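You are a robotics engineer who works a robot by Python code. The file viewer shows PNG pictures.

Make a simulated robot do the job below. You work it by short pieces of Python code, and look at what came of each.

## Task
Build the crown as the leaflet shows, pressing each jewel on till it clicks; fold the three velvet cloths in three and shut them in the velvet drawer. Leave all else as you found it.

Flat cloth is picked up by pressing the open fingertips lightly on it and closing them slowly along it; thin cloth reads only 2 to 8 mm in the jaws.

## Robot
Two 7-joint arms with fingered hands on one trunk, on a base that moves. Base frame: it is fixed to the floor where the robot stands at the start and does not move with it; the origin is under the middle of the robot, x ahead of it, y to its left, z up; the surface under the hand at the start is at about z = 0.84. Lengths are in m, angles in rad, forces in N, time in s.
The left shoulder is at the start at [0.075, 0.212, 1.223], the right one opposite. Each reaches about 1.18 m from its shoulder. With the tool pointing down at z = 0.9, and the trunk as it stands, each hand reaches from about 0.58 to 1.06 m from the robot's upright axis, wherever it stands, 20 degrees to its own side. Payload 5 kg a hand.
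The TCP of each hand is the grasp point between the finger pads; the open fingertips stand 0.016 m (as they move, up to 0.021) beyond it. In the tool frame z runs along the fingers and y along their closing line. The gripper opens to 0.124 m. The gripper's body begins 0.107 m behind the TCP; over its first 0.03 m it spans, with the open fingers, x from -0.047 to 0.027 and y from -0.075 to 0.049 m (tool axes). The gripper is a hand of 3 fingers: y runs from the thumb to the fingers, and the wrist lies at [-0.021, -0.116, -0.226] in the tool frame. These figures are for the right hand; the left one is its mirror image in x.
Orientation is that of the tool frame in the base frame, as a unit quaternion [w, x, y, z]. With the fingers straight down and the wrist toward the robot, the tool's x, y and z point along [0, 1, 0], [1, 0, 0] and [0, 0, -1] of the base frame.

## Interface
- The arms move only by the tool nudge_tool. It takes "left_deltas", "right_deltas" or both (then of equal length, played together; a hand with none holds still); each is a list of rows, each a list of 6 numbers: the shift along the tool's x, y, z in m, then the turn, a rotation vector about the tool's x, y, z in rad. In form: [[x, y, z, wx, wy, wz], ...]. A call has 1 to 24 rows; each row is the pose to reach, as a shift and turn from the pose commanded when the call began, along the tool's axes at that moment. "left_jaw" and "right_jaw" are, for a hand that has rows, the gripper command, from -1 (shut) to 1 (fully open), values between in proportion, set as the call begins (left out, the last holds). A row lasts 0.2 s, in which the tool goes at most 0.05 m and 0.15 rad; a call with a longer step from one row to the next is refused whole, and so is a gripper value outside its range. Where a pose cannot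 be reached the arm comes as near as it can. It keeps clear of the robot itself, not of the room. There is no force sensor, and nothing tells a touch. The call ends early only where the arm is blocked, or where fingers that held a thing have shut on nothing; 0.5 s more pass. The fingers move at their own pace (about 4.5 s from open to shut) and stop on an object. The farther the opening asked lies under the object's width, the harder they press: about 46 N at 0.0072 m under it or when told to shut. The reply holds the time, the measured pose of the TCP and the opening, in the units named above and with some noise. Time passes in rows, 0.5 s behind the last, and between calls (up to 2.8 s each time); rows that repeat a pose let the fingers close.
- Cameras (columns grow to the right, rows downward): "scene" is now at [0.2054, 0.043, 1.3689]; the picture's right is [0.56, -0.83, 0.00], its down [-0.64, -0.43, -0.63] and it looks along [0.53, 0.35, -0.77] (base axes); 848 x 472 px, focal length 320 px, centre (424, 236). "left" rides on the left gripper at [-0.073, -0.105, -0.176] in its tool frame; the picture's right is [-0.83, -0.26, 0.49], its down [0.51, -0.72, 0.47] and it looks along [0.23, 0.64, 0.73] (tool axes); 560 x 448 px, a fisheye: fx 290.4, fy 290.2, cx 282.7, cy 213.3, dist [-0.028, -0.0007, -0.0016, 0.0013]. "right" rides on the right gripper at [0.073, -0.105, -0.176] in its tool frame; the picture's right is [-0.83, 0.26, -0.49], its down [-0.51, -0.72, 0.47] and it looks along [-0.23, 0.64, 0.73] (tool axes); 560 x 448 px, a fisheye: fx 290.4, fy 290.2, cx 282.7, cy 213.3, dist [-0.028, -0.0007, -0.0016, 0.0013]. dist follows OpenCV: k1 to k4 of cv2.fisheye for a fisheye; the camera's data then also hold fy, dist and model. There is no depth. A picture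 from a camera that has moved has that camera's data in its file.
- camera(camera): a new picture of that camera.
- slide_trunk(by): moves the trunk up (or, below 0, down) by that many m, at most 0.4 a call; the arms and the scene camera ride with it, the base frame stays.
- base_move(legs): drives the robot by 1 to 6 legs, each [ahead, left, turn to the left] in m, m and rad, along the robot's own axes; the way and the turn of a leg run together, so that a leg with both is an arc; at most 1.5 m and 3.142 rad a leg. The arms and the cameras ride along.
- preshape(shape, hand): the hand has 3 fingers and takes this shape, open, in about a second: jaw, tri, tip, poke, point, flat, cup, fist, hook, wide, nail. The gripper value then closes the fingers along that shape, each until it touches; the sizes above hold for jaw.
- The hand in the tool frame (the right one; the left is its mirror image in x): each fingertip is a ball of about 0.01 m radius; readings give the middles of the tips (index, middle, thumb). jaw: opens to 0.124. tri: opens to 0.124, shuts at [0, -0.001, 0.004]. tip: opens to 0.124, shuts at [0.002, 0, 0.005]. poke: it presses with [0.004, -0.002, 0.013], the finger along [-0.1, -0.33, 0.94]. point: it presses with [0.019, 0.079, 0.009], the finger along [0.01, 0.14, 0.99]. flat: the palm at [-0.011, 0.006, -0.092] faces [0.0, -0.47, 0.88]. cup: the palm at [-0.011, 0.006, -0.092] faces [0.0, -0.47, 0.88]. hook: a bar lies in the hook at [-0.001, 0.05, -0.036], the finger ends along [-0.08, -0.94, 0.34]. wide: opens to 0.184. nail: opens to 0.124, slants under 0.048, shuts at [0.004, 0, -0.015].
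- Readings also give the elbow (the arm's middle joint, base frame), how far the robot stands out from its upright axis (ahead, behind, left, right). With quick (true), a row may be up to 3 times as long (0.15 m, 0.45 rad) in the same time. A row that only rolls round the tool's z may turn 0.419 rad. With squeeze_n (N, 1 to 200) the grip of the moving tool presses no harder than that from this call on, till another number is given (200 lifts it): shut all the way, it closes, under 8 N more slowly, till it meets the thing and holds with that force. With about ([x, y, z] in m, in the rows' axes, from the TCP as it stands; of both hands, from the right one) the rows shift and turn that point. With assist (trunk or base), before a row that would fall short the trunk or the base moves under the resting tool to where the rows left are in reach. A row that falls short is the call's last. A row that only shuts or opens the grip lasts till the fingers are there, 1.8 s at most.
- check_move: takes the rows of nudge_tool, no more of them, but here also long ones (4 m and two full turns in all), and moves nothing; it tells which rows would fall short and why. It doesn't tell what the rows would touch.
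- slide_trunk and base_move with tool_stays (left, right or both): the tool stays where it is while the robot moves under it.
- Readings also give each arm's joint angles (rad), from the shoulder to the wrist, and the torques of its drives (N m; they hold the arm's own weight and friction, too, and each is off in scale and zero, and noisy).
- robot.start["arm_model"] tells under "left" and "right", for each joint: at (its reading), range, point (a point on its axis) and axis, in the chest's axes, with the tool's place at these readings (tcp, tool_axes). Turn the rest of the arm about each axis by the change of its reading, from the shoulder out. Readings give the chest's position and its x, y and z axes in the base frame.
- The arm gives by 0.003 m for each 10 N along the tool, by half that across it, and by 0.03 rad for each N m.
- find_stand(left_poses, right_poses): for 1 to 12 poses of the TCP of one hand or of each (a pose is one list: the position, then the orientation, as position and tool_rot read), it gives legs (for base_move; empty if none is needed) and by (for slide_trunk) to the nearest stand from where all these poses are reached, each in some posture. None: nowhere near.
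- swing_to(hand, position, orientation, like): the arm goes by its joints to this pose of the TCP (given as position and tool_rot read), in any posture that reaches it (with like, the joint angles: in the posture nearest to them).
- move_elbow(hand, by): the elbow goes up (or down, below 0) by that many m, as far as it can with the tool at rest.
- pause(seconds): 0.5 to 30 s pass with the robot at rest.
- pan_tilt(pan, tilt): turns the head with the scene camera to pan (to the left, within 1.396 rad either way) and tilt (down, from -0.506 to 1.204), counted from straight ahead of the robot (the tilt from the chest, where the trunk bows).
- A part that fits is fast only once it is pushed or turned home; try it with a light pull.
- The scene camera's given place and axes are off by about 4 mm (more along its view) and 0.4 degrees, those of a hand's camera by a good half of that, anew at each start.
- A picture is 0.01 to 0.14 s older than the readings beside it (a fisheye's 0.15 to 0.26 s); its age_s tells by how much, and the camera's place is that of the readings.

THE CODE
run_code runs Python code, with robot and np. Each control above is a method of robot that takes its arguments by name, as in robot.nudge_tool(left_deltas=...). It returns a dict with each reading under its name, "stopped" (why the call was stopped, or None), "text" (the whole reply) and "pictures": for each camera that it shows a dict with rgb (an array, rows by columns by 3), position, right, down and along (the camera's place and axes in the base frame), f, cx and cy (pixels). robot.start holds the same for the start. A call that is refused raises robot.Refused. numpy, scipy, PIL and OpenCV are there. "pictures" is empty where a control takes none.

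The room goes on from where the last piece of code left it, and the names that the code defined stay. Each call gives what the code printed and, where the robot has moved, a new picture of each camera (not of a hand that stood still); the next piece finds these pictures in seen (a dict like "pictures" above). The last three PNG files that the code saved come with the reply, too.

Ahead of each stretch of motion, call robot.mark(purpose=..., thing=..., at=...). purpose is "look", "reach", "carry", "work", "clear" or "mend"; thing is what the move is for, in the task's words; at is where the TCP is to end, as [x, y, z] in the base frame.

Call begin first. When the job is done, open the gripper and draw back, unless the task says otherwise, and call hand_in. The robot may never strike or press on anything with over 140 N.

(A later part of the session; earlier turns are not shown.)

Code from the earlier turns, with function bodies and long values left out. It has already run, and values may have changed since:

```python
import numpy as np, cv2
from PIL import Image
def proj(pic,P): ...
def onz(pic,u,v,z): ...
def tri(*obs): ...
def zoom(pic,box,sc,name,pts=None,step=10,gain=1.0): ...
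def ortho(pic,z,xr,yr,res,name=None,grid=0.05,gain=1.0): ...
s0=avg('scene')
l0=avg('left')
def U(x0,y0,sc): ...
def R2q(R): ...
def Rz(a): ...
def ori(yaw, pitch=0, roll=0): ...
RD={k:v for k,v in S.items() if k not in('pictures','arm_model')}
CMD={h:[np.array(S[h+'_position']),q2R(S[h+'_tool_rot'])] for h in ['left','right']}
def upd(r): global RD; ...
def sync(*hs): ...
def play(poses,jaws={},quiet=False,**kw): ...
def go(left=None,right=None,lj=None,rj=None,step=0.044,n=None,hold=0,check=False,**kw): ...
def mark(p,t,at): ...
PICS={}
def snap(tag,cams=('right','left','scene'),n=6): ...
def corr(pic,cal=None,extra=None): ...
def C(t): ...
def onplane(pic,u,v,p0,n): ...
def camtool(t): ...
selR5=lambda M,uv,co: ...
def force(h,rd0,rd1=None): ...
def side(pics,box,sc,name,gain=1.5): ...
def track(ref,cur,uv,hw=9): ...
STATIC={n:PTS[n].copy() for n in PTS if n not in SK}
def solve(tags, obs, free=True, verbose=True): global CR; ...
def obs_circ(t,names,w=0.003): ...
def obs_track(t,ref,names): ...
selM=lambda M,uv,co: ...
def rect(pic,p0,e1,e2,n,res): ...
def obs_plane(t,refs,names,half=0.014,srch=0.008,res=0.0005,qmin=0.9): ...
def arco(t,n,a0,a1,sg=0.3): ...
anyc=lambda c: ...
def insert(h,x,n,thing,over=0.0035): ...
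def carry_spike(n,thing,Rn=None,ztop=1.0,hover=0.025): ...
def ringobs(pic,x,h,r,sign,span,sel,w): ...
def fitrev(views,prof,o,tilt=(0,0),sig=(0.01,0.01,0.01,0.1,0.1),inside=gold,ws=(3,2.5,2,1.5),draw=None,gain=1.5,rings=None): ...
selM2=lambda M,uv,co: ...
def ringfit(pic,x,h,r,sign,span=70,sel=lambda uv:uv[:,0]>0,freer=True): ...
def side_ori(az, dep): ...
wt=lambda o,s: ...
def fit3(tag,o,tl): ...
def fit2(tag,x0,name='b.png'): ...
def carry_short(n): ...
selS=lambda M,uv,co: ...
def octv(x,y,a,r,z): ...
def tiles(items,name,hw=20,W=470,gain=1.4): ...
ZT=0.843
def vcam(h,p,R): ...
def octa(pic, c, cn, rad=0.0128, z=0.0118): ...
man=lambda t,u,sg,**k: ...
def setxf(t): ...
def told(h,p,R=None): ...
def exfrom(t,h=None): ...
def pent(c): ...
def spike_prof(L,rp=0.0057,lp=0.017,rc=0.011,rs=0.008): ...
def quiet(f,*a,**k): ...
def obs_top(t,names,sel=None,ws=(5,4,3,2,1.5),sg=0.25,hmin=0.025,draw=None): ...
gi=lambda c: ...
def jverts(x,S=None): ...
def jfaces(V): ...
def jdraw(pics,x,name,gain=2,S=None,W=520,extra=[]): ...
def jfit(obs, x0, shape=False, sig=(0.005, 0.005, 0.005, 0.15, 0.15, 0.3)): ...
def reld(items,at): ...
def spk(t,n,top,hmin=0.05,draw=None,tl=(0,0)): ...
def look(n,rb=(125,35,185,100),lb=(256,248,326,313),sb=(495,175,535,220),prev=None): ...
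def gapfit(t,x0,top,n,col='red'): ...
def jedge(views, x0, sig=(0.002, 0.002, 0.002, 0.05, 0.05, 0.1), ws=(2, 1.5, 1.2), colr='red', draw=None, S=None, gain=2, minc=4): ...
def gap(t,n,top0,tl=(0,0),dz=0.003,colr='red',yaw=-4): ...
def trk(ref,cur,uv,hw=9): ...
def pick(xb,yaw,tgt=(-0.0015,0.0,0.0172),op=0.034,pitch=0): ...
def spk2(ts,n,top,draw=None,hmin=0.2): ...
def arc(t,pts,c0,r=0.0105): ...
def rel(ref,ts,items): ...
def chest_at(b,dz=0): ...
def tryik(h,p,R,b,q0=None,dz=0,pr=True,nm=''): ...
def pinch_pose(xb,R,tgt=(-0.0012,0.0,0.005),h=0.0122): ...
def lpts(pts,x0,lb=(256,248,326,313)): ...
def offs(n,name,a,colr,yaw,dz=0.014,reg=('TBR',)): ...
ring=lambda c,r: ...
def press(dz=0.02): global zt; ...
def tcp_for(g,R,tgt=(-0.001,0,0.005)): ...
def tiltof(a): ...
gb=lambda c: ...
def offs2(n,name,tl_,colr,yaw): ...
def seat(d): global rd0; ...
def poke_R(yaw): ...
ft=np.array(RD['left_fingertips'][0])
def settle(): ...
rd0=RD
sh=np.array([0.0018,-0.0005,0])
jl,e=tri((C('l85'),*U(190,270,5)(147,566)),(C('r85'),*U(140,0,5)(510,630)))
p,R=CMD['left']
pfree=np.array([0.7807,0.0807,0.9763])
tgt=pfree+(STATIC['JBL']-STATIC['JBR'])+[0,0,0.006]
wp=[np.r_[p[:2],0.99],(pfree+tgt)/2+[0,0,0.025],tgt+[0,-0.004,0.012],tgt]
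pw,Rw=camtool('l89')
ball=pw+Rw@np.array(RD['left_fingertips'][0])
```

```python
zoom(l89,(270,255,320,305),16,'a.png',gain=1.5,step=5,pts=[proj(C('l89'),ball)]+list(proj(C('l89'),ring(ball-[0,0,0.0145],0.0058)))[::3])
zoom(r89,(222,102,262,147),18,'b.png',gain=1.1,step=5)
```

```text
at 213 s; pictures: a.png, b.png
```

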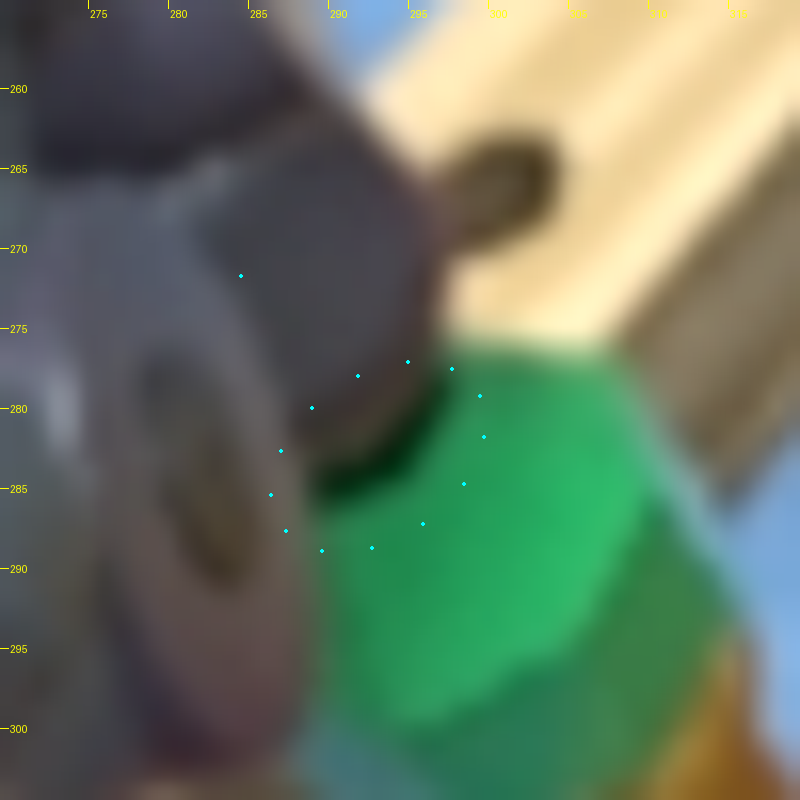

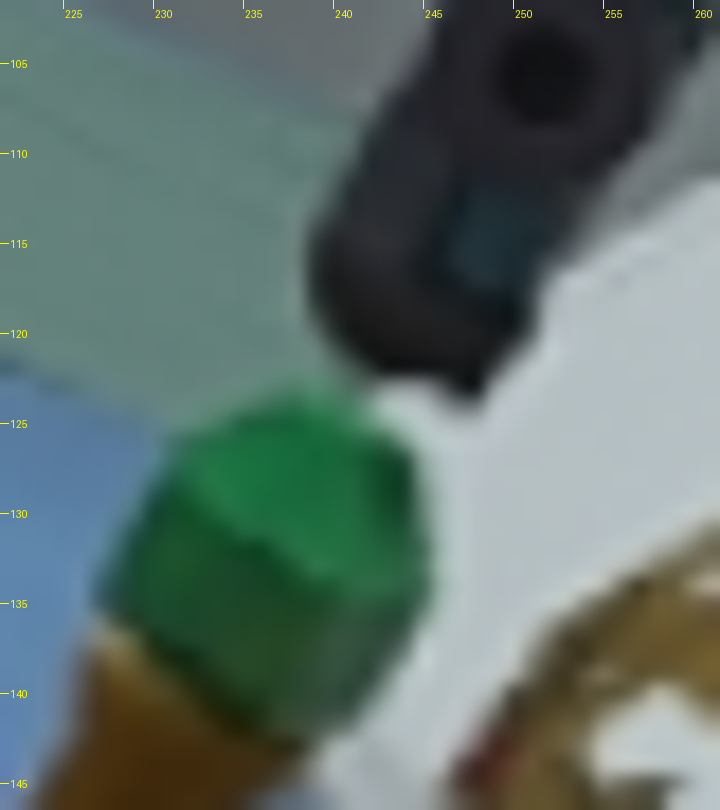

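```python
p,R=CMD['left']; rd0=RD; sh=np.array([0.001,0,0])
play({'left':[(p+sh+[-0.0008*k/6,0,-z],R) for k,z in enumerate((0.002,0.006,0.011,0.016,0.021,0.026,0.0295))]})
force('left',rd0); print(RD['left_fingertips'])
look(90,rb=(210,105,270,170),lb=(255,245,345,335),sb=(640,230,740,320))
rel('r89',['r90'],(('jewel',(236,134),7),('neck',(228,147),6),('collar',(222,158),6)))
```

```text
t 214.7
left pos [0.7763 0.181  0.9753] err mm [-0.8862 -0.2054 22.6724] rot err deg [-1.17 -1.37 -0.16] open 0.0
push force on the world ~ [  0.1  -1.9 -43.1] dtau [-25.9    5.04 -24.16  -7.96   6.33  -4.05  -0.86]
[[-0.0049, 0.0045, 0.0058], [0.0128, -0.0043, -0.0573], [-0.0081, -0.0037, -0.0504]]
jewel [('r90', [1.24, 2.32], 0.9800000190734863)]
neck [('r90', [-1.0, 4.84], 0.9900000095367432)]
collar [('r90', [1.22, 1.66], 0.9800000190734863)]
at 215 s; pictures: scene, left, a.png
```

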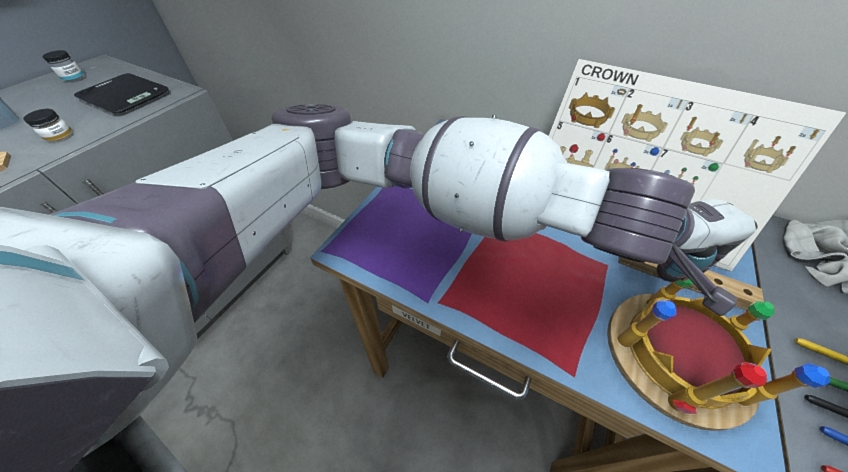

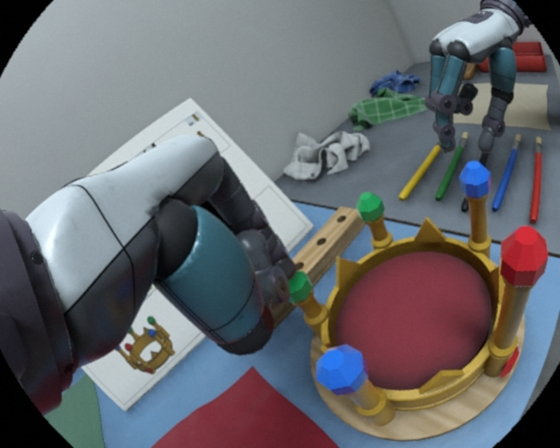

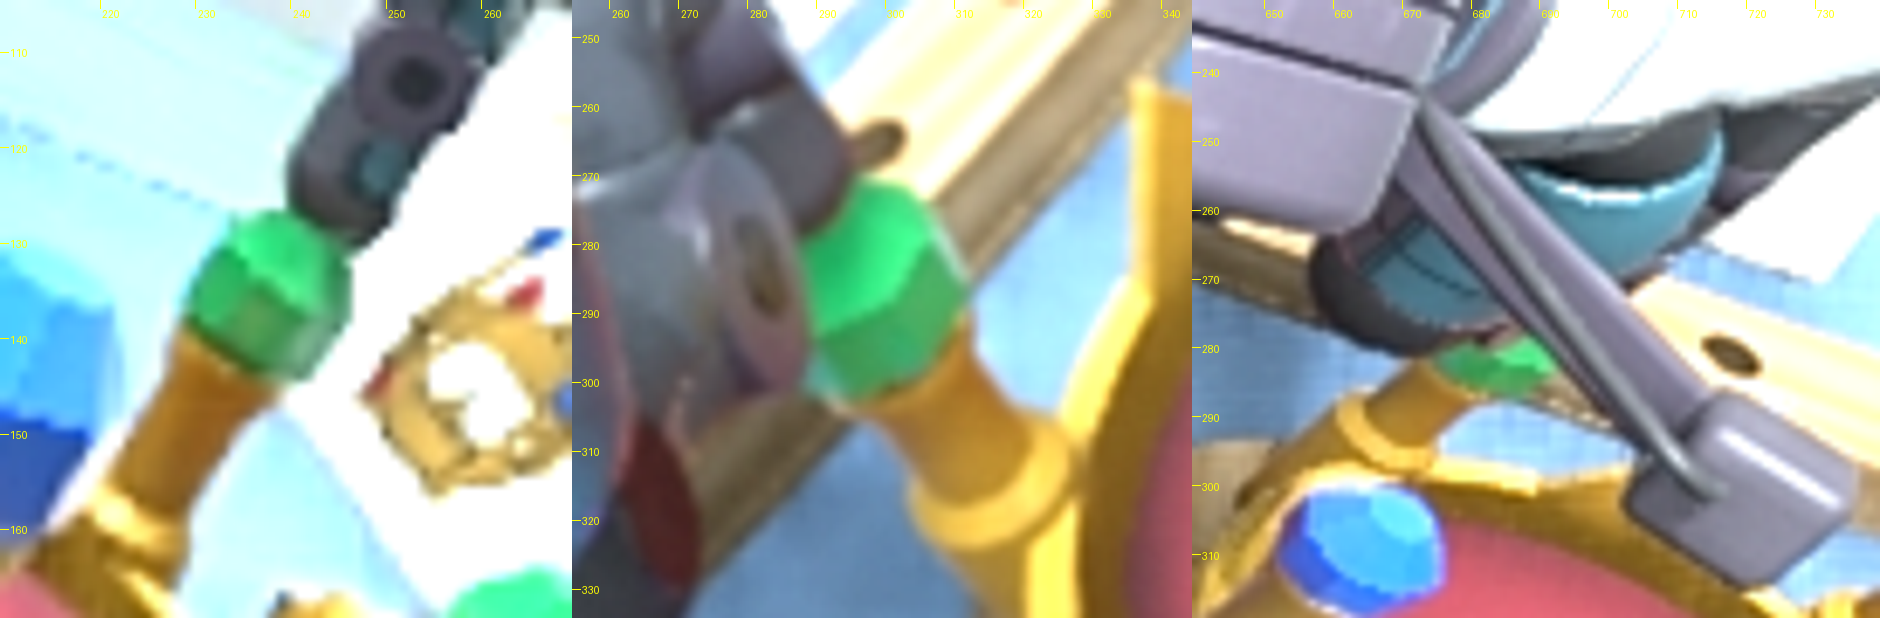

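```python
zoom(l0,(250,60,560,290),4.5,'a.png',gain=1.6,step=20)
zoom(s0,(250,150,580,330),4.5,'b.png',gain=1.5,step=20)
ortho(C('s58'),ZT,(0.48,1.18),(0.2,0.9),0.0007,'c.png',gain=1.2)
```

```text
at 215 s; pictures: a.png, b.png, c.png
```

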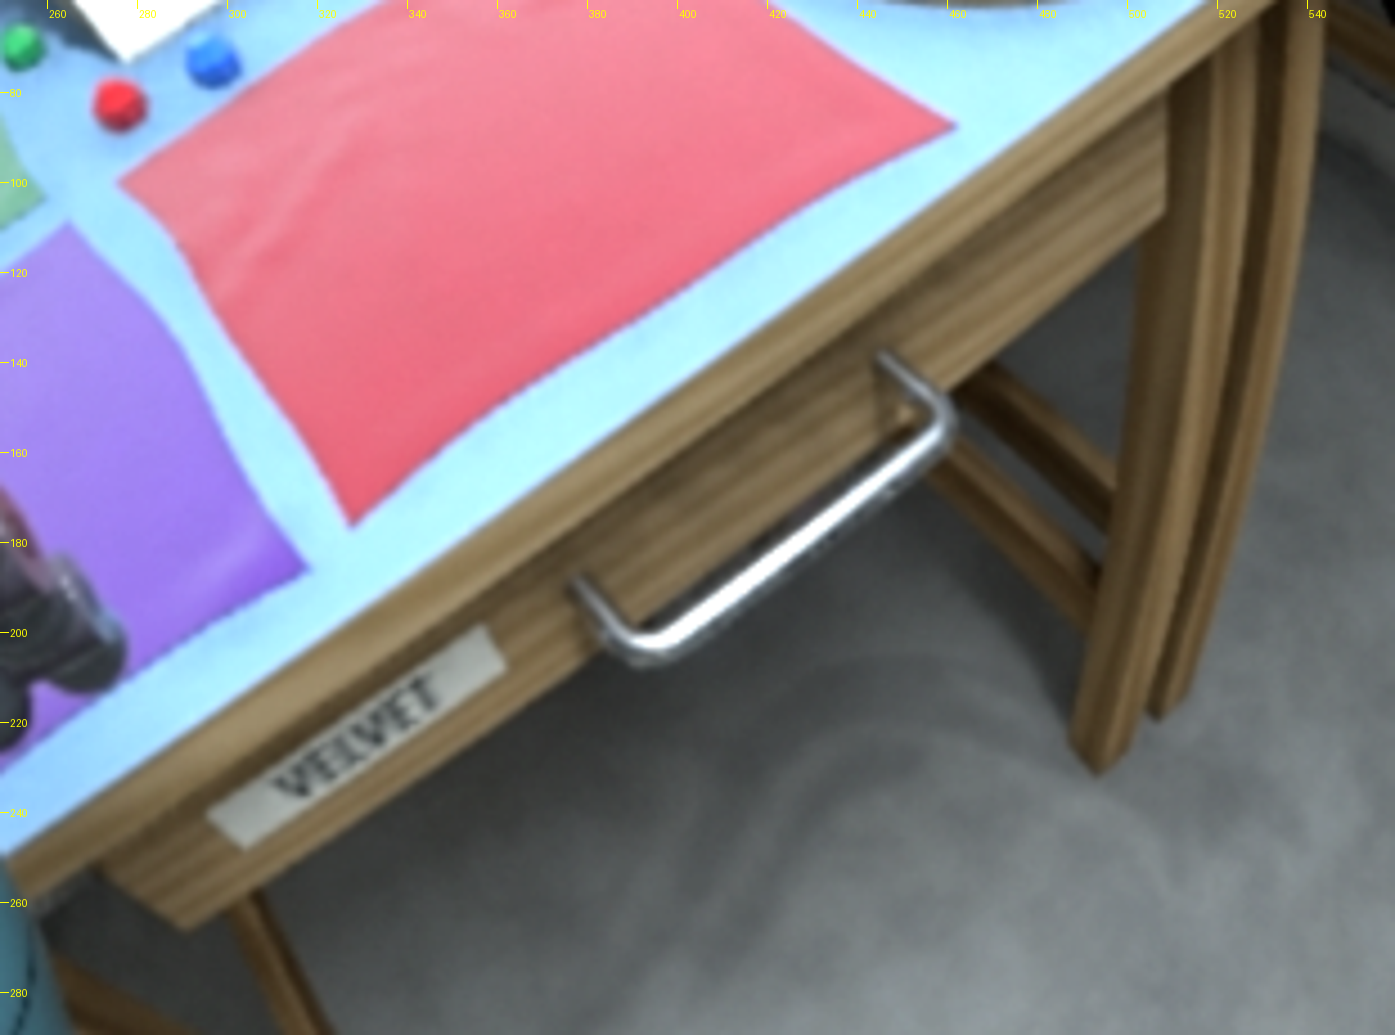

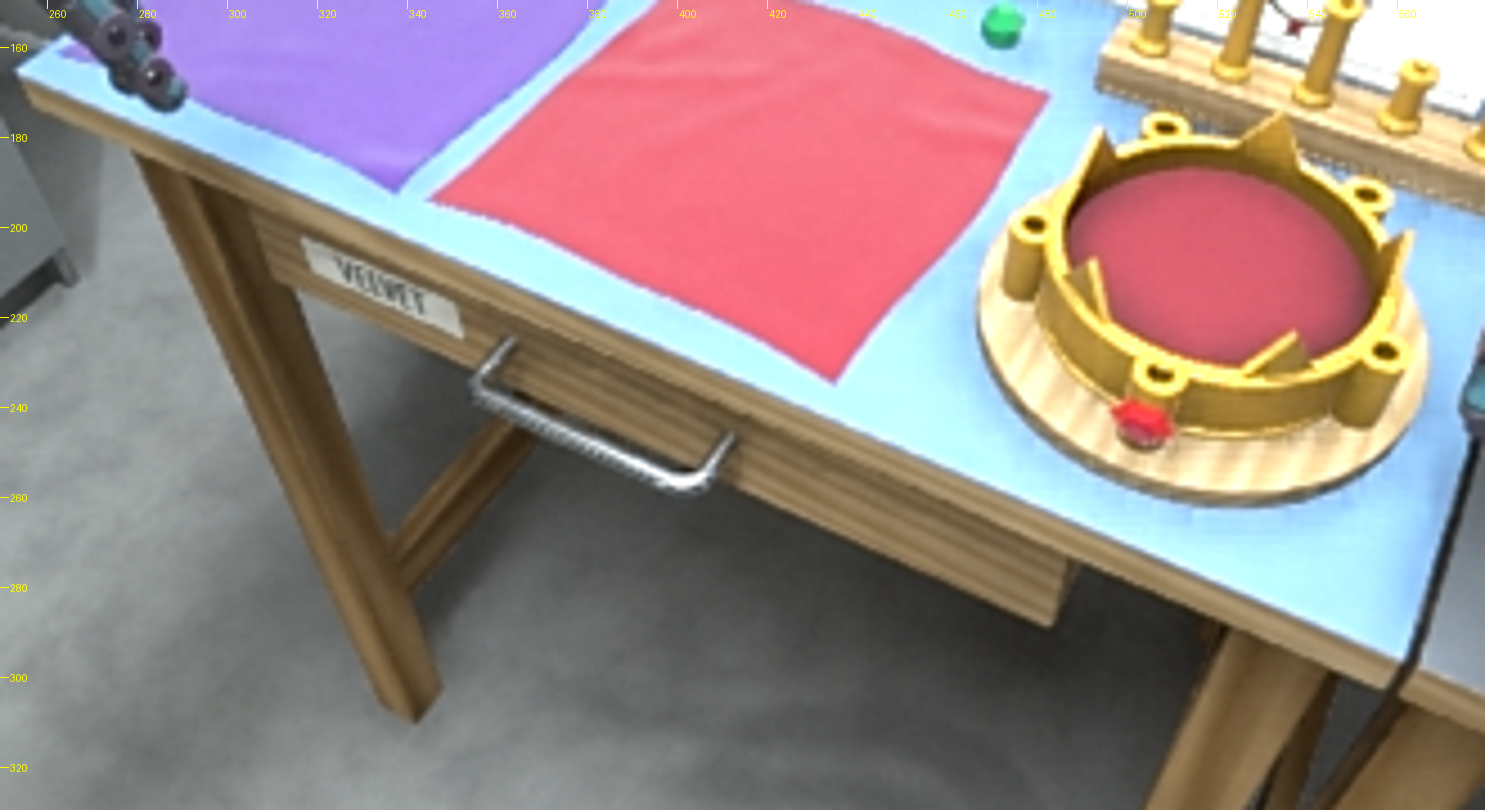

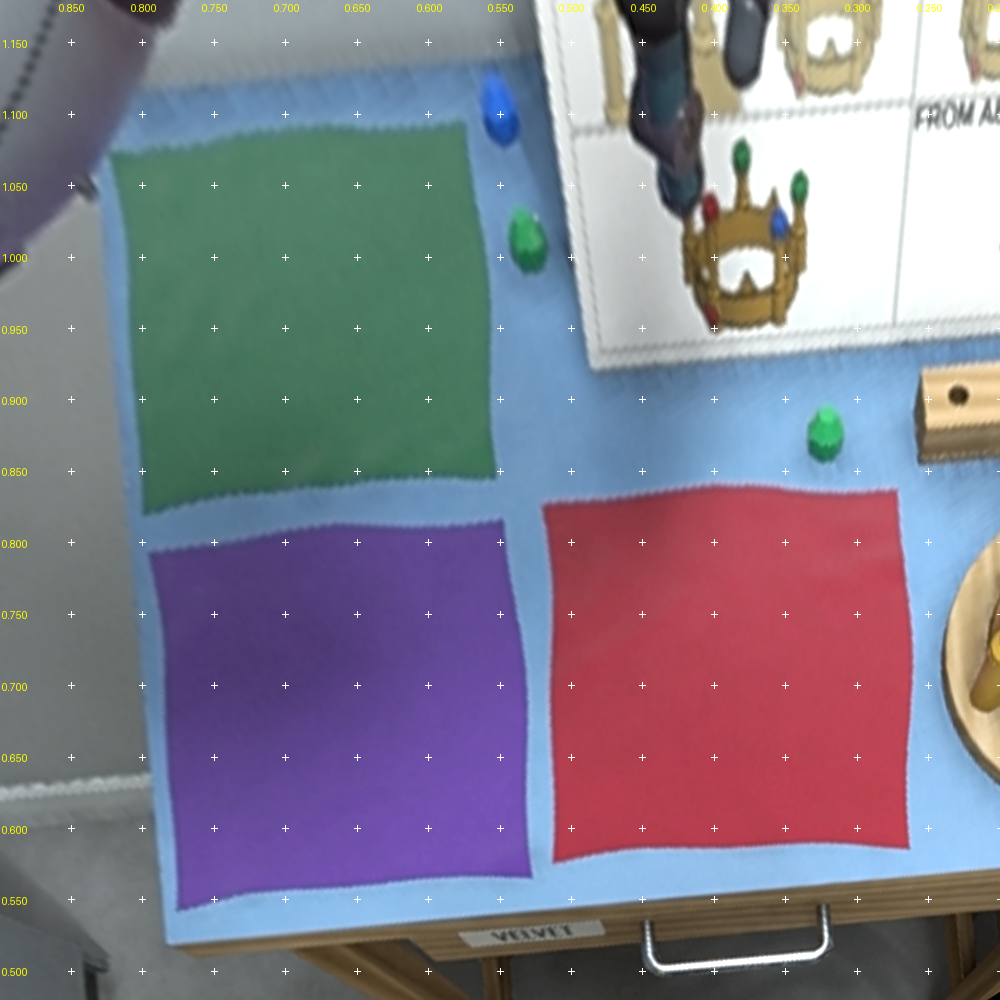

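```python
ua,ub,uc=U(250,60,4.5),U(250,150,4.5),U(400,180,3.6); L0,S0,S58=C('l0'),C('s0'),C('s58')
H={}
for nm,a,b,c in (('stubL',(577,582),(513,342),None),('stubR',(882,357),(732,436),None),('barL',(636,652),(474,388),(172,647)),('barR',(950,423),(695,488),(438,786)),('panL',(187,931),(272,278),None),('panR',(1165,213),(1053,628),None)):
    H[nm],e=tri(*([(L0,*ua(*a)),(S0,*ub(*b))]+([(S58,*uc(*c))] if c else []))); print(nm,H[nm],e)
e1=onz(S0,*ub(17,70),ZT); e2=onz(S0,*ub(1405,660),ZT); print('edge',e1,e2,np.degrees(np.arctan2(*(e2-e1)[[0,1]]*[1,-1])))
n=np.array([np.cos(np.radians(5)),np.sin(np.radians(5)),0])
print('slab bottom',onplane(S0,*ub(33,104),e1,n),onplane(S0,*ub(1390,688),e1,n),'bar from edge',(H['barL']-e1)@n,(H['barR']-e1)@n,'panel',(H['stubL']-e1)@n,(H['stubR']-e1)@n,(H['panL']-e1)@n,(H['panR']-e1)@n)
```

```text
stubL [0.5643 0.4559 0.7709] [0.0001, 0.0001]
stubR [0.5765 0.3163 0.773 ] [0.0002, 0.0002]
barL [0.5262 0.4523 0.7717] [0.002, 0.0012, 0.0025]
barR [0.5394 0.3138 0.7706] [0.0006, 0.0007, 0.0011]
panL [0.5441 0.6378 0.7334] [0.0, 0.0]
panR [0.5954 0.1306 0.727 ] [0.0002, 0.0002]
edge [0.5211 0.7805 0.843 ] [ 0.5931 -0.0133  0.843 ] 5.1777315365182925
slab bottom [0.521  0.7816 0.8176] [ 0.5907 -0.0143  0.8236] bar from edge -0.023512354360053715 -0.022512468196719614 panel 0.014689857610863777 0.014733701302896375 0.010451039859175684 0.017328321768567193
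at 215 s; pictures: none, as the robot has not moved
```

```python
TH=5.2; E1=np.array([0.521,0.7805,0]); RT=Rz(TH)
def T(u,v,z): return E1+RT@np.array([u,v,z])
def Ti(p): return RT.T@(np.array(p)-E1)
for k in H: print(k,Ti(H[k]))
def poses(u,v,z,half=0.105,yaw=10,roll=8,pitch=0):
    return {'left':(T(u,v+half,z),ori(TH-yaw,pitch,-roll)),'right':(T(u,v-half,z),ori(TH+yaw,pitch,roll))}
tests=[('green near',poses(0.315,-0.13,0.86)),('purple near',poses(0.035,-0.13,0.86)),('red near',poses(0.05,-0.395,0.86)),('high',poses(-0.1,-0.3,1.1)),('row near',poses(-0.25,-0.31,0.76)),('row near hi',poses(-0.25,-0.31,1.0)),('row far',poses(-0.07,-0.31,0.76))]
qL=[1.6,0.8,-1.0,2.0,1.1,-1.4,0.5]; qR=[1.6,0.8,-1.0,2.0,1.1,-1.4,0.5]
print(RD['right_joint angles'],robot.start['right_joint angles'],robot.start['left_joint angles'])
for u0 in (-0.66,-0.72):
    b=(*T(u0,-0.27,0)[:2],TH); print('base',b)
    for nm,P in tests:
        for h in P: tryik(h,*P[h],b,q0=qL if h=='left' else qR,nm=nm)
    for u in (-0.023,-0.2,-0.32):
        tryik('right',T(u,-0.40,0.7715),ori(TH,62),b,q0=[0.8,0.6,-0.5,2,0.5,-0.5,0.5],nm=f'handle {u}')
Lp=[list(P['left'][0])+list(R2q(P['left'][1])) for nm,P in tests]; Rp=[list(P['right'][0])+list(R2q(P['right'][1])) for nm,P in tests]
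print(robot.find_stand(left_poses=[[float(x) for x in p] for p in Lp],right_poses=[[float(x) for x in p] for p in Rp])['text'])
```

```text
stubL [ 0.0137 -0.3272  0.7709]
stubR [ 0.0132 -0.4673  0.773 ]
barL [-0.0245 -0.3274  0.7717]
barR [-0.024  -0.4664  0.7706]
panL [ 0.0101 -0.1442  0.7334]
panR [ 0.0152 -0.654   0.727 ]
[1.119, 1.525, -0.867, 1.861, 2.545, -0.714, -1.337] [1.714, 0.55, -1.225, 2.053, 0.73, -1.693, 1.29] [-0.141, 0.808, 1.014, 2.304, 1.192, -1.452, 0.049]
base (np.float64(-0.1118129064331399), np.float64(0.451793709443153), 5.2)
green near left [ 1.59  0.6  -0.98  1.14  1.06 -1.01  0.27] err 0.0 0.0 elbow [0.3  0.95 1.05] wrist [0.73 0.85 1.08]
green near right [ 1.66  0.25 -1.1   1.08  0.81 -1.06  0.63] err 0.0 0.0 elbow [0.43 0.2  1.05] wrist [0.76 0.49 1.08]
purple near left [ 1.3   1.09 -0.96  2.04  0.9  -1.06  0.78] err 0.0 0.0 elbow [0.1  1.09 1.06] wrist [0.45 0.82 1.08]
purple near right [ 1.39  0.54 -1.08  1.99  0.57 -1.43  1.06] err 0.0 0.0 elbow [0.34 0.06 0.97] wrist [0.48 0.47 1.08]
red near left [ 1.39  0.56 -1.07  1.96  0.6  -1.4   1.03] err 0.0 0.0 elbow [0.26 0.93 0.97] wrist [0.49 0.56 1.08]
red near right [ 1.31  1.03 -0.95  2.01  0.89 -1.09  0.78] err 0.0 0.0 elbow [ 0.23 -0.13  1.05] wrist [0.52 0.21 1.08]
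high left [ 1.7   0.81 -0.88  2.41  1.1  -1.73  1.23] err 0.0 0.0 elbow [0.25 1.02 1.12] wrist [0.33 0.64 1.32]
high right [ 1.66  0.98 -0.83  2.42  1.17 -1.62  1.13] err 0.0 0.0 elbow [ 0.29 -0.11  1.13] wrist [0.36 0.29 1.32]
row near left [ 0.57  0.71 -0.76  2.46  0.22 -1.44  0.91] err 26.7 4.1 elbow [-0.03  0.96  0.84] wrist [0.22 0.62 0.97]
row near right [ 1.38  1.2  -1.66  2.46  0.28 -0.98  1.44] err 28.5 5.9 elbow [ 0.18 -0.17  1.09] wrist [0.25 0.25 0.96]
row near hi left [ 1.49  0.66 -0.87  2.46  1.19 -1.96  1.31] err 52.7 19.1 elbow [0.26 0.97 1.03] wrist [0.31 0.59 1.25]
row near hi right [ 2.28  1.18 -1.74  2.46  1.47 -1.19  1.12] err 56.5 20.6 elbow [ 0.23 -0.16  1.26] wrist [0.36 0.27 1.24]
row far left [ 1.09  0.8  -1.05  2.2   0.42 -1.27  1.09] err 0.0 0.0 elbow [0.13 1.01 0.94] wrist [0.36 0.63 0.98]
row far right [ 1.06  0.98 -1.01  2.22  0.51 -1.12  1.04] err 0.0 0.0 elbow [ 0.19 -0.11  0.98] wrist [0.39 0.28 0.98]
handle -0.023 right [ 0.46  0.64 -0.76  2.03 -1.38 -0.89  1.75] err 0.0 0.0 elbow [ 0.02 -0.02  0.82] wrist [0.28 0.34 0.78]
handle -0.2 right [ 0.29  0.82 -0.99  2.23 -1.59 -1.18  1.81] err 0.0 0.0 elbow [-0.04 -0.08  0.88] wrist [0.11 0.32 0.78]
handle -0.32 right [ 0.19  0.89 -1.2   2.28 -1.78 -1.38  1.83] err 0.0 0.0 elbow [-0.07 -0.11  0.91] wrist [-0.01  0.31  0.78]
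base (np.float64(-0.17156597035009813), np.float64(0.4463557546312862), 5.2)
green near left [ 1.68  0.45 -0.97  0.82  1.11 -0.97  0.09] err 0.0 0.0 elbow [0.28 0.88 1.07] wrist [0.73 0.85 1.08]
green near right [ 1.74  0.12 -1.1   0.74  0.9  -0.96  0.45] err 0.0 0.0 elbow [0.38 0.26 1.08] wrist [0.76 0.49 1.08]
purple near left [ 1.35  0.99 -0.95  1.88  0.94 -1.07  0.68] err 0.0 0.0 elbow [0.08 1.07 1.05] wrist [0.45 0.82 1.08]
purple near right [ 1.44  0.5  -1.08  1.83  0.62 -1.36  0.99] err 0.0 0.0 elbow [0.3  0.08 0.98] wrist [0.48 0.47 1.08]
red near left [ 1.45  0.51 -1.07  1.8   0.64 -1.33  0.96] err 0.0 0.0 elbow [0.23 0.9  0.99] wrist [0.49 0.56 1.08]
red near right [ 1.37  0.94 -0.95  1.85  0.92 -1.09  0.68] err 0.0 0.0 elbow [ 0.2  -0.1   1.04] wrist [0.52 0.21 1.08]
high left [ 1.7   0.78 -0.89  2.27  1.06 -1.67  1.12] err 0.0 0.0 elbow [0.2  1.01 1.11] wrist [0.33 0.64 1.32]
high right [ 1.67  0.92 -0.85  2.28  1.13 -1.59  1.03] err 0.0 0.0 elbow [ 0.25 -0.09  1.12] wrist [0.36 0.29 1.32]
row near left [ 0.95  0.87 -1.11  2.44  0.24 -1.36  1.21] err 0.0 0.0 elbow [0.01 1.02 0.93] wrist [0.18 0.62 0.98]
row near right [ 0.92  1.1  -1.07  2.46  0.31 -1.16  1.22] err 0.0 0.0 elbow [ 0.08 -0.16  1.01] wrist [0.21 0.26 0.98]
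row near hi left [ 1.34  0.63 -0.72  2.46  0.98 -1.96  1.15] err 31.0 10.9 elbow [0.18 0.95 0.98] wrist [0.25 0.61 1.24]
row near hi right [ 2.16  1.17 -1.63  2.46  1.28 -1.2   1.19] err 33.9 12.2 elbow [ 0.18 -0.16  1.24] wrist [0.3  0.26 1.24]
row far left [ 1.16  0.75 -1.04  2.07  0.49 -1.22  1.02] err 0.0 0.0 elbow [0.1  0.99 0.94] wrist [0.36 0.63 0.98]
row far right [ 1.13  0.91 -1.    2.08  0.58 -1.1   0.96] err 0.0 0.0 elbow [ 0.16 -0.1   0.98] wrist [0.39 0.28 0.98]
handle -0.023 right [ 0.27 -0.11 -0.04  1.93 -0.04  0.02 -0.08] err 0.0 0.0 elbow [-0.16  0.29  0.75] wrist [0.28 0.34 0.78]
handle -0.2 right [ 0.34  0.76 -0.9   2.18 -1.51 -1.08  1.79] err 0.0 0.0 elbow [-0.08 -0.07  0.86] wrist [0.11 0.32 0.78]
handle -0.32 right [ 0.24  0.86 -1.09  2.26 -1.68 -1.28  1.82] err 0.0 0.0 elbow [-0.12 -0.11  0.89] wrist [-0.01  0.31  0.78]
legs: [[-0.225, 0.45, 0.0]]
by: -0.2
at 215 s; pictures: scene
```

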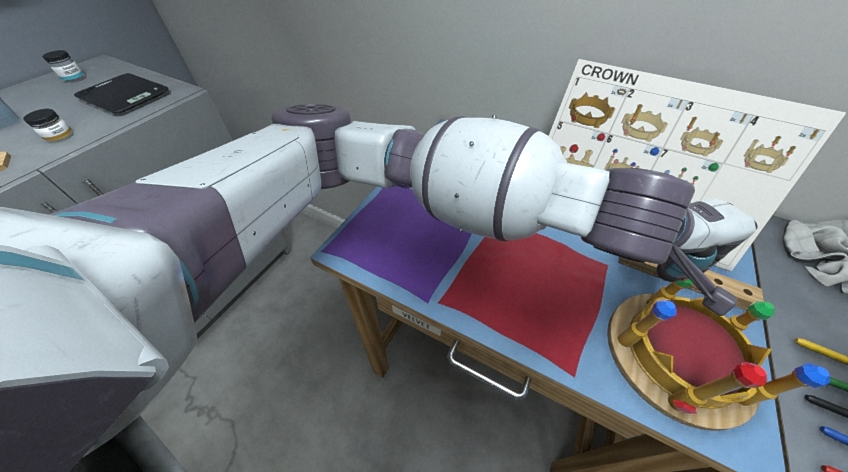

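```python
for uv,z in (((452,404),0.85),((555,350),0.85),((452,404),0.5),((362,325),0.0),((420,375),0.0)): print(uv,z,onz(C('l68'),*uv,z).round(2))
names=[k for k in PICS if k[0] in 'lr']
# which stored pictures see the floor behind the robot?
for k in names:
    p=corr(PICS[k]); out=[]
    for q in ([-0.45,0.45,0.0],[-0.45,0.45,0.5],[-0.2,1.0,0.3]):
        v=np.array(q)-p['position']; ang=np.degrees(np.arccos(v@p['along']/np.linalg.norm(v))); uv=proj(p,np.array(q))
        out.append(ang<62 and 0<uv[0]<560 and 0<uv[1]<448)
    if any(out): print(k,out)
Image.fromarray(l71['rgb']).resize((1120,896),Image.BICUBIC).save('a.png')
```

```text
(452, 404) 0.85 [0.34 0.   0.85]
(555, 350) 0.85 [-0.51 -0.96  0.85]
(452, 404) 0.5 [-0.06 -0.46  0.5 ]
(362, 325) 0.0 [ 0.35 -0.99  0.  ]
(420, 375) 0.0 [-0.21 -1.07  0.  ]
at 215 s; pictures: a.png
```

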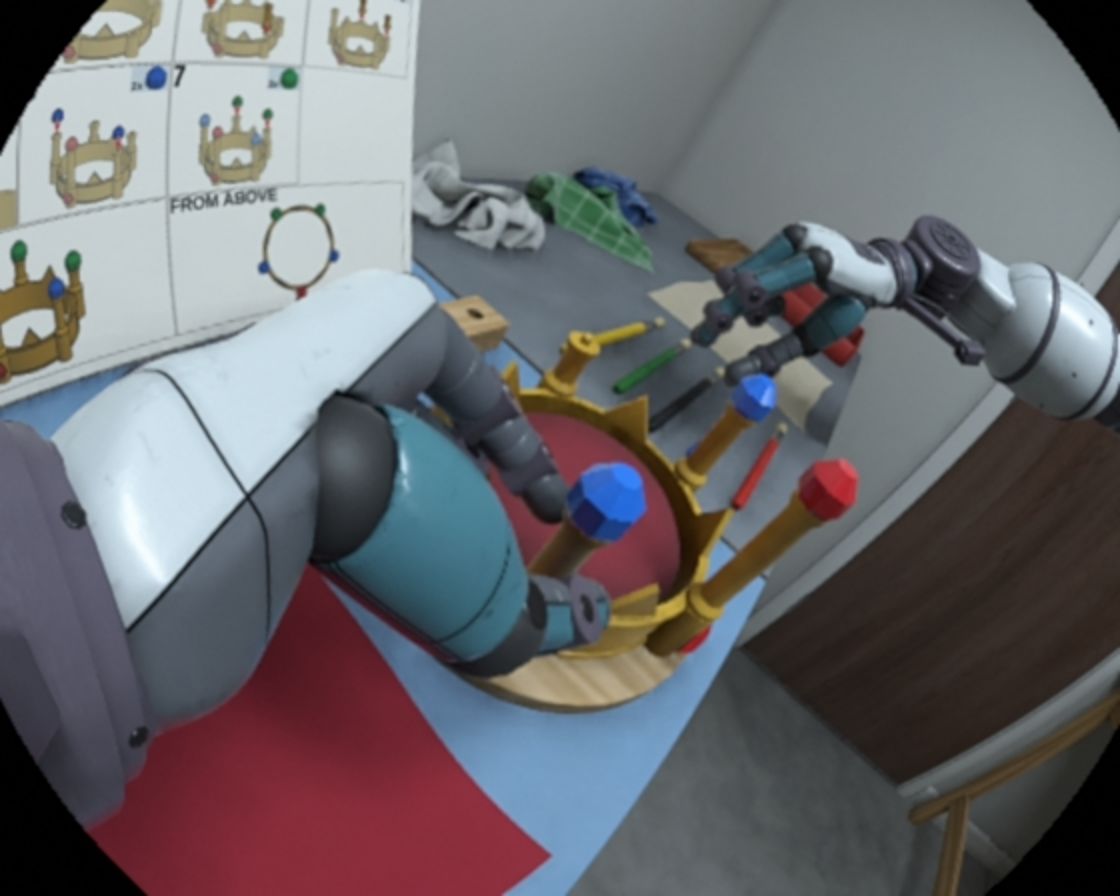

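```python
mark('clear','crown',[0.80,0.44,1.07])
p,R=CMD['left']; pr,Rr=CMD['right']
wl=[np.r_[p[:2],1.0],([0.785,0.25,1.06],ori(-25,15,0)),([0.79,0.47,1.07],ori(-12,5,-5))]
wr=[(pr+[-0.003,-0.003,0.04],Rr),([0.73,-0.04,1.09],ori(35,28,0))]
go(left=wl,right=wr,check=True)
go(left=wl,right=wr)
settle(); snap(91)
side([r63,r89],(160,65,205,115),14,'a.png',gain=1.5)
zoom(s91,(600,250,848,440),6,'b.png',gain=1.1,step=20)
```

```text
10 rows: every row is in reach
left fingertips at the last pose, as now bent (base frame): [[0.794, 0.465, 1.066], [0.785, 0.49, 1.125], [0.781, 0.468, 1.12]]
right fingertips at the last pose, as now bent (base frame): [[0.753, -0.023, 1.1], [0.712, -0.069, 1.138], [0.709, -0.055, 1.073]]
t 217.9
left pos [0.7896 0.4701 1.0708] err mm [-0.4  0.1  0.8] rot err deg [ 0.05 -0.01  0.19] open 0.0
right pos [ 0.7295 -0.0401  1.0901] err mm [-0.5 -0.1  0.1] rot err deg [-0.14  0.07 -0.16] open 0.0426
at 218 s; pictures: scene, right, left, a.png, b.png
```

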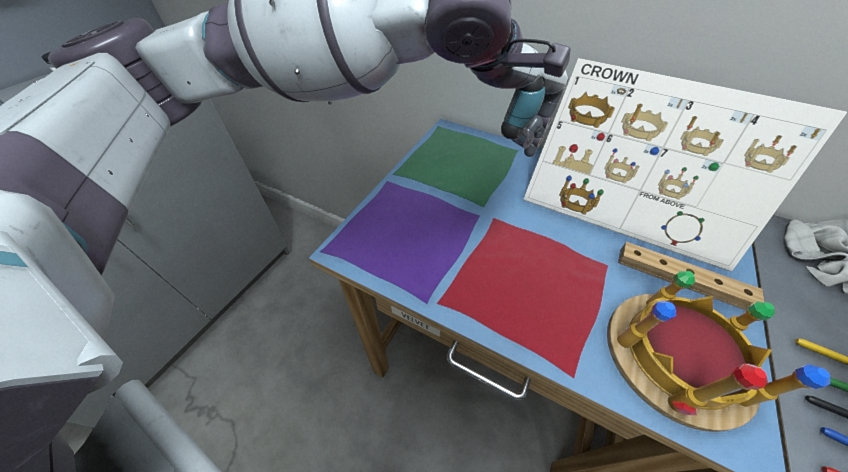

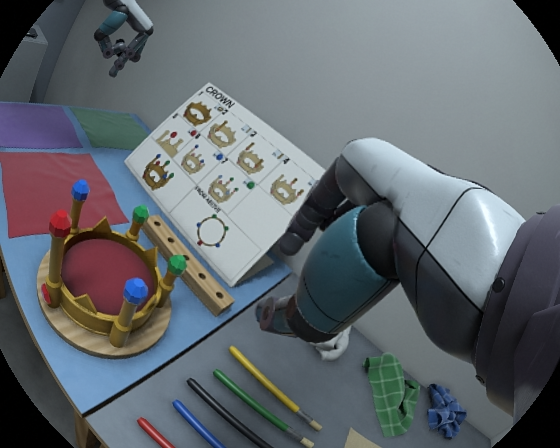

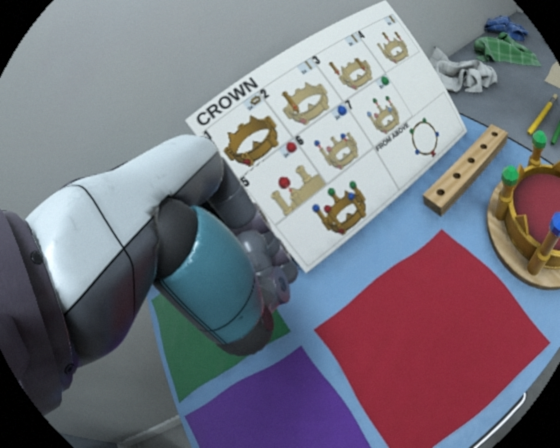

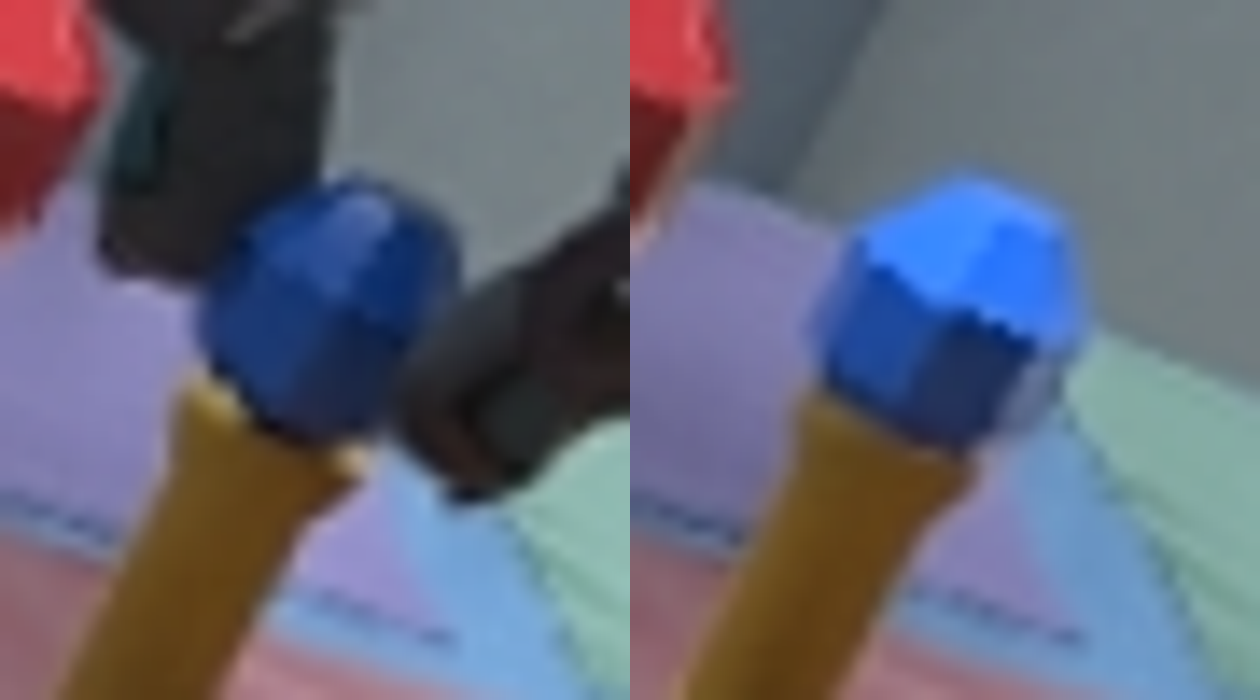

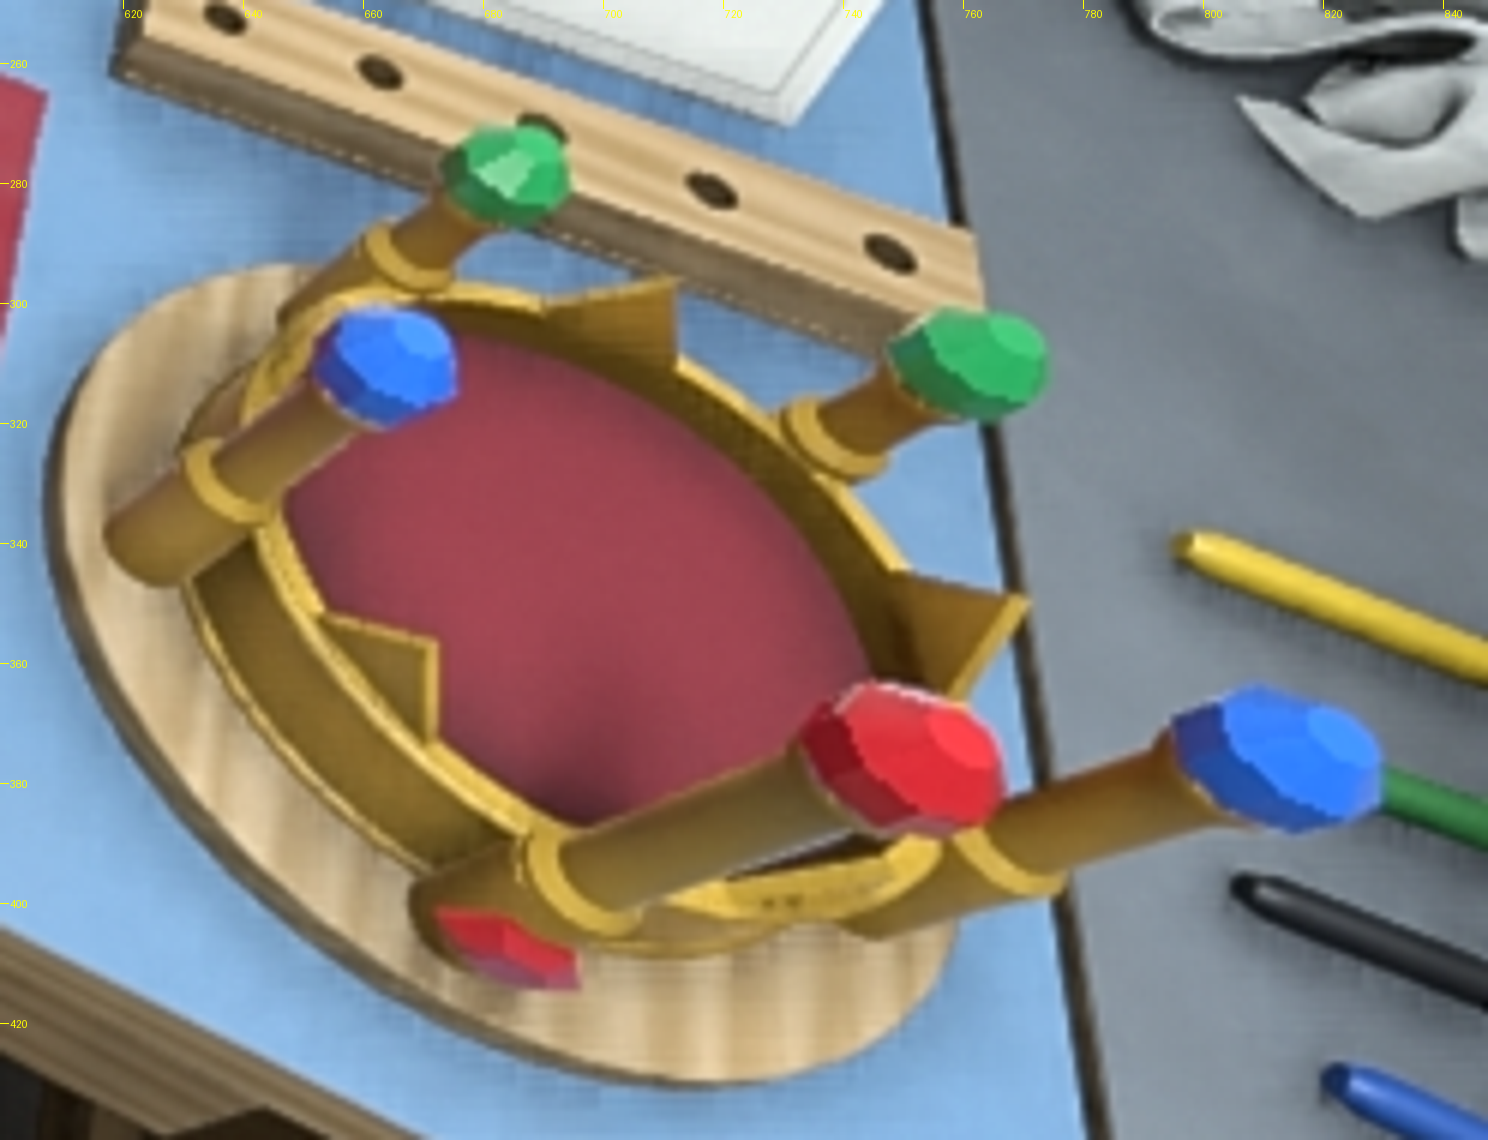

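```python
zoom(r91,(30,165,215,345),5.5,'c.png',gain=1.7,step=20)
mark('reach','velvet drawer',T(-0.024,-0.397,0.7715))
r=robot.base_move(legs=[[-0.311,0.108,0.091]]); upd(r); print(r['text']); sync()
r=robot.pan_tilt(pan=0.0,tilt=0.75); upd(r)
for h in ('left','right'): upd(robot.preshape(shape='jaw',hand=h))
print(RD['left_fingertips'],RD['right_fingertips'],RD['left_opening'])
```

```text
t: 220.5
left_position: [0.4441, 0.6269, 1.0725]
left_tool_rot: [0.064, 0.747, 0.662, -0.003]
left_opening: 0.0
left_shape: poke
left_fingertips: [[-0.0053, 0.0013, 0.0041], [0.0128, -0.0043, -0.0573], [-0.0079, -0.0044, -0.0503]]
left_joint angles: [1.848, 0.986, -1.168, 2.239, 1.026, -1.358, 1.049]
left_joint torques: [33.82, 0.97, 17.55, -0.05, -0.8, 1.07, -0.31]
left_elbow: [0.11, 1.0581, 1.173]
right_position: [0.4295, 0.1128, 1.0925]
right_tool_rot: [0.105, 0.411, 0.879, 0.218]
right_opening: 0.0426
right_shape: tip
right_fingertips: [[0.0014, 0.0296, 0.0047], [-0.0138, -0.0053, -0.0573], [0.0001, -0.031, 0.0034]]
right_joint angles: [0.976, 1.859, -0.621, 2.208, 2.299, -0.232, -0.642]
right_joint torques: [12.4, 27.57, 17.18, -5.14, -0.5, 2.57, 0.41]
right_elbow: [-0.0978, -0.232, 1.3399]
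trunk travel left (down, up): [-0.418, 0.146]
robot x, y, heading: [-0.2038, 0.4334, 0.087]
stands out: [0.72, 0.27, 0.68, 0.76]
chest position: [-0.1478, 0.4434, 1.2328]
chest axes: [[0.8776, 0.0736, -0.4738], [-0.0843, 0.9964, -0.0013], [0.472, 0.0411, 0.8806]]
head pan, tilt: [0.592, 0.883]
[[-0.0085, 0.0711, 0.0042], [0.0145, 0.0718, 0.0053], [-0.0004, -0.0717, 0.0019]] [[0.0078, 0.0699, 0.0035], [-0.0157, 0.0649, 0.0049], [0.0003, -0.071, 0.0018]] 0.1163
at 224 s; pictures: scene, right, left, c.png
```

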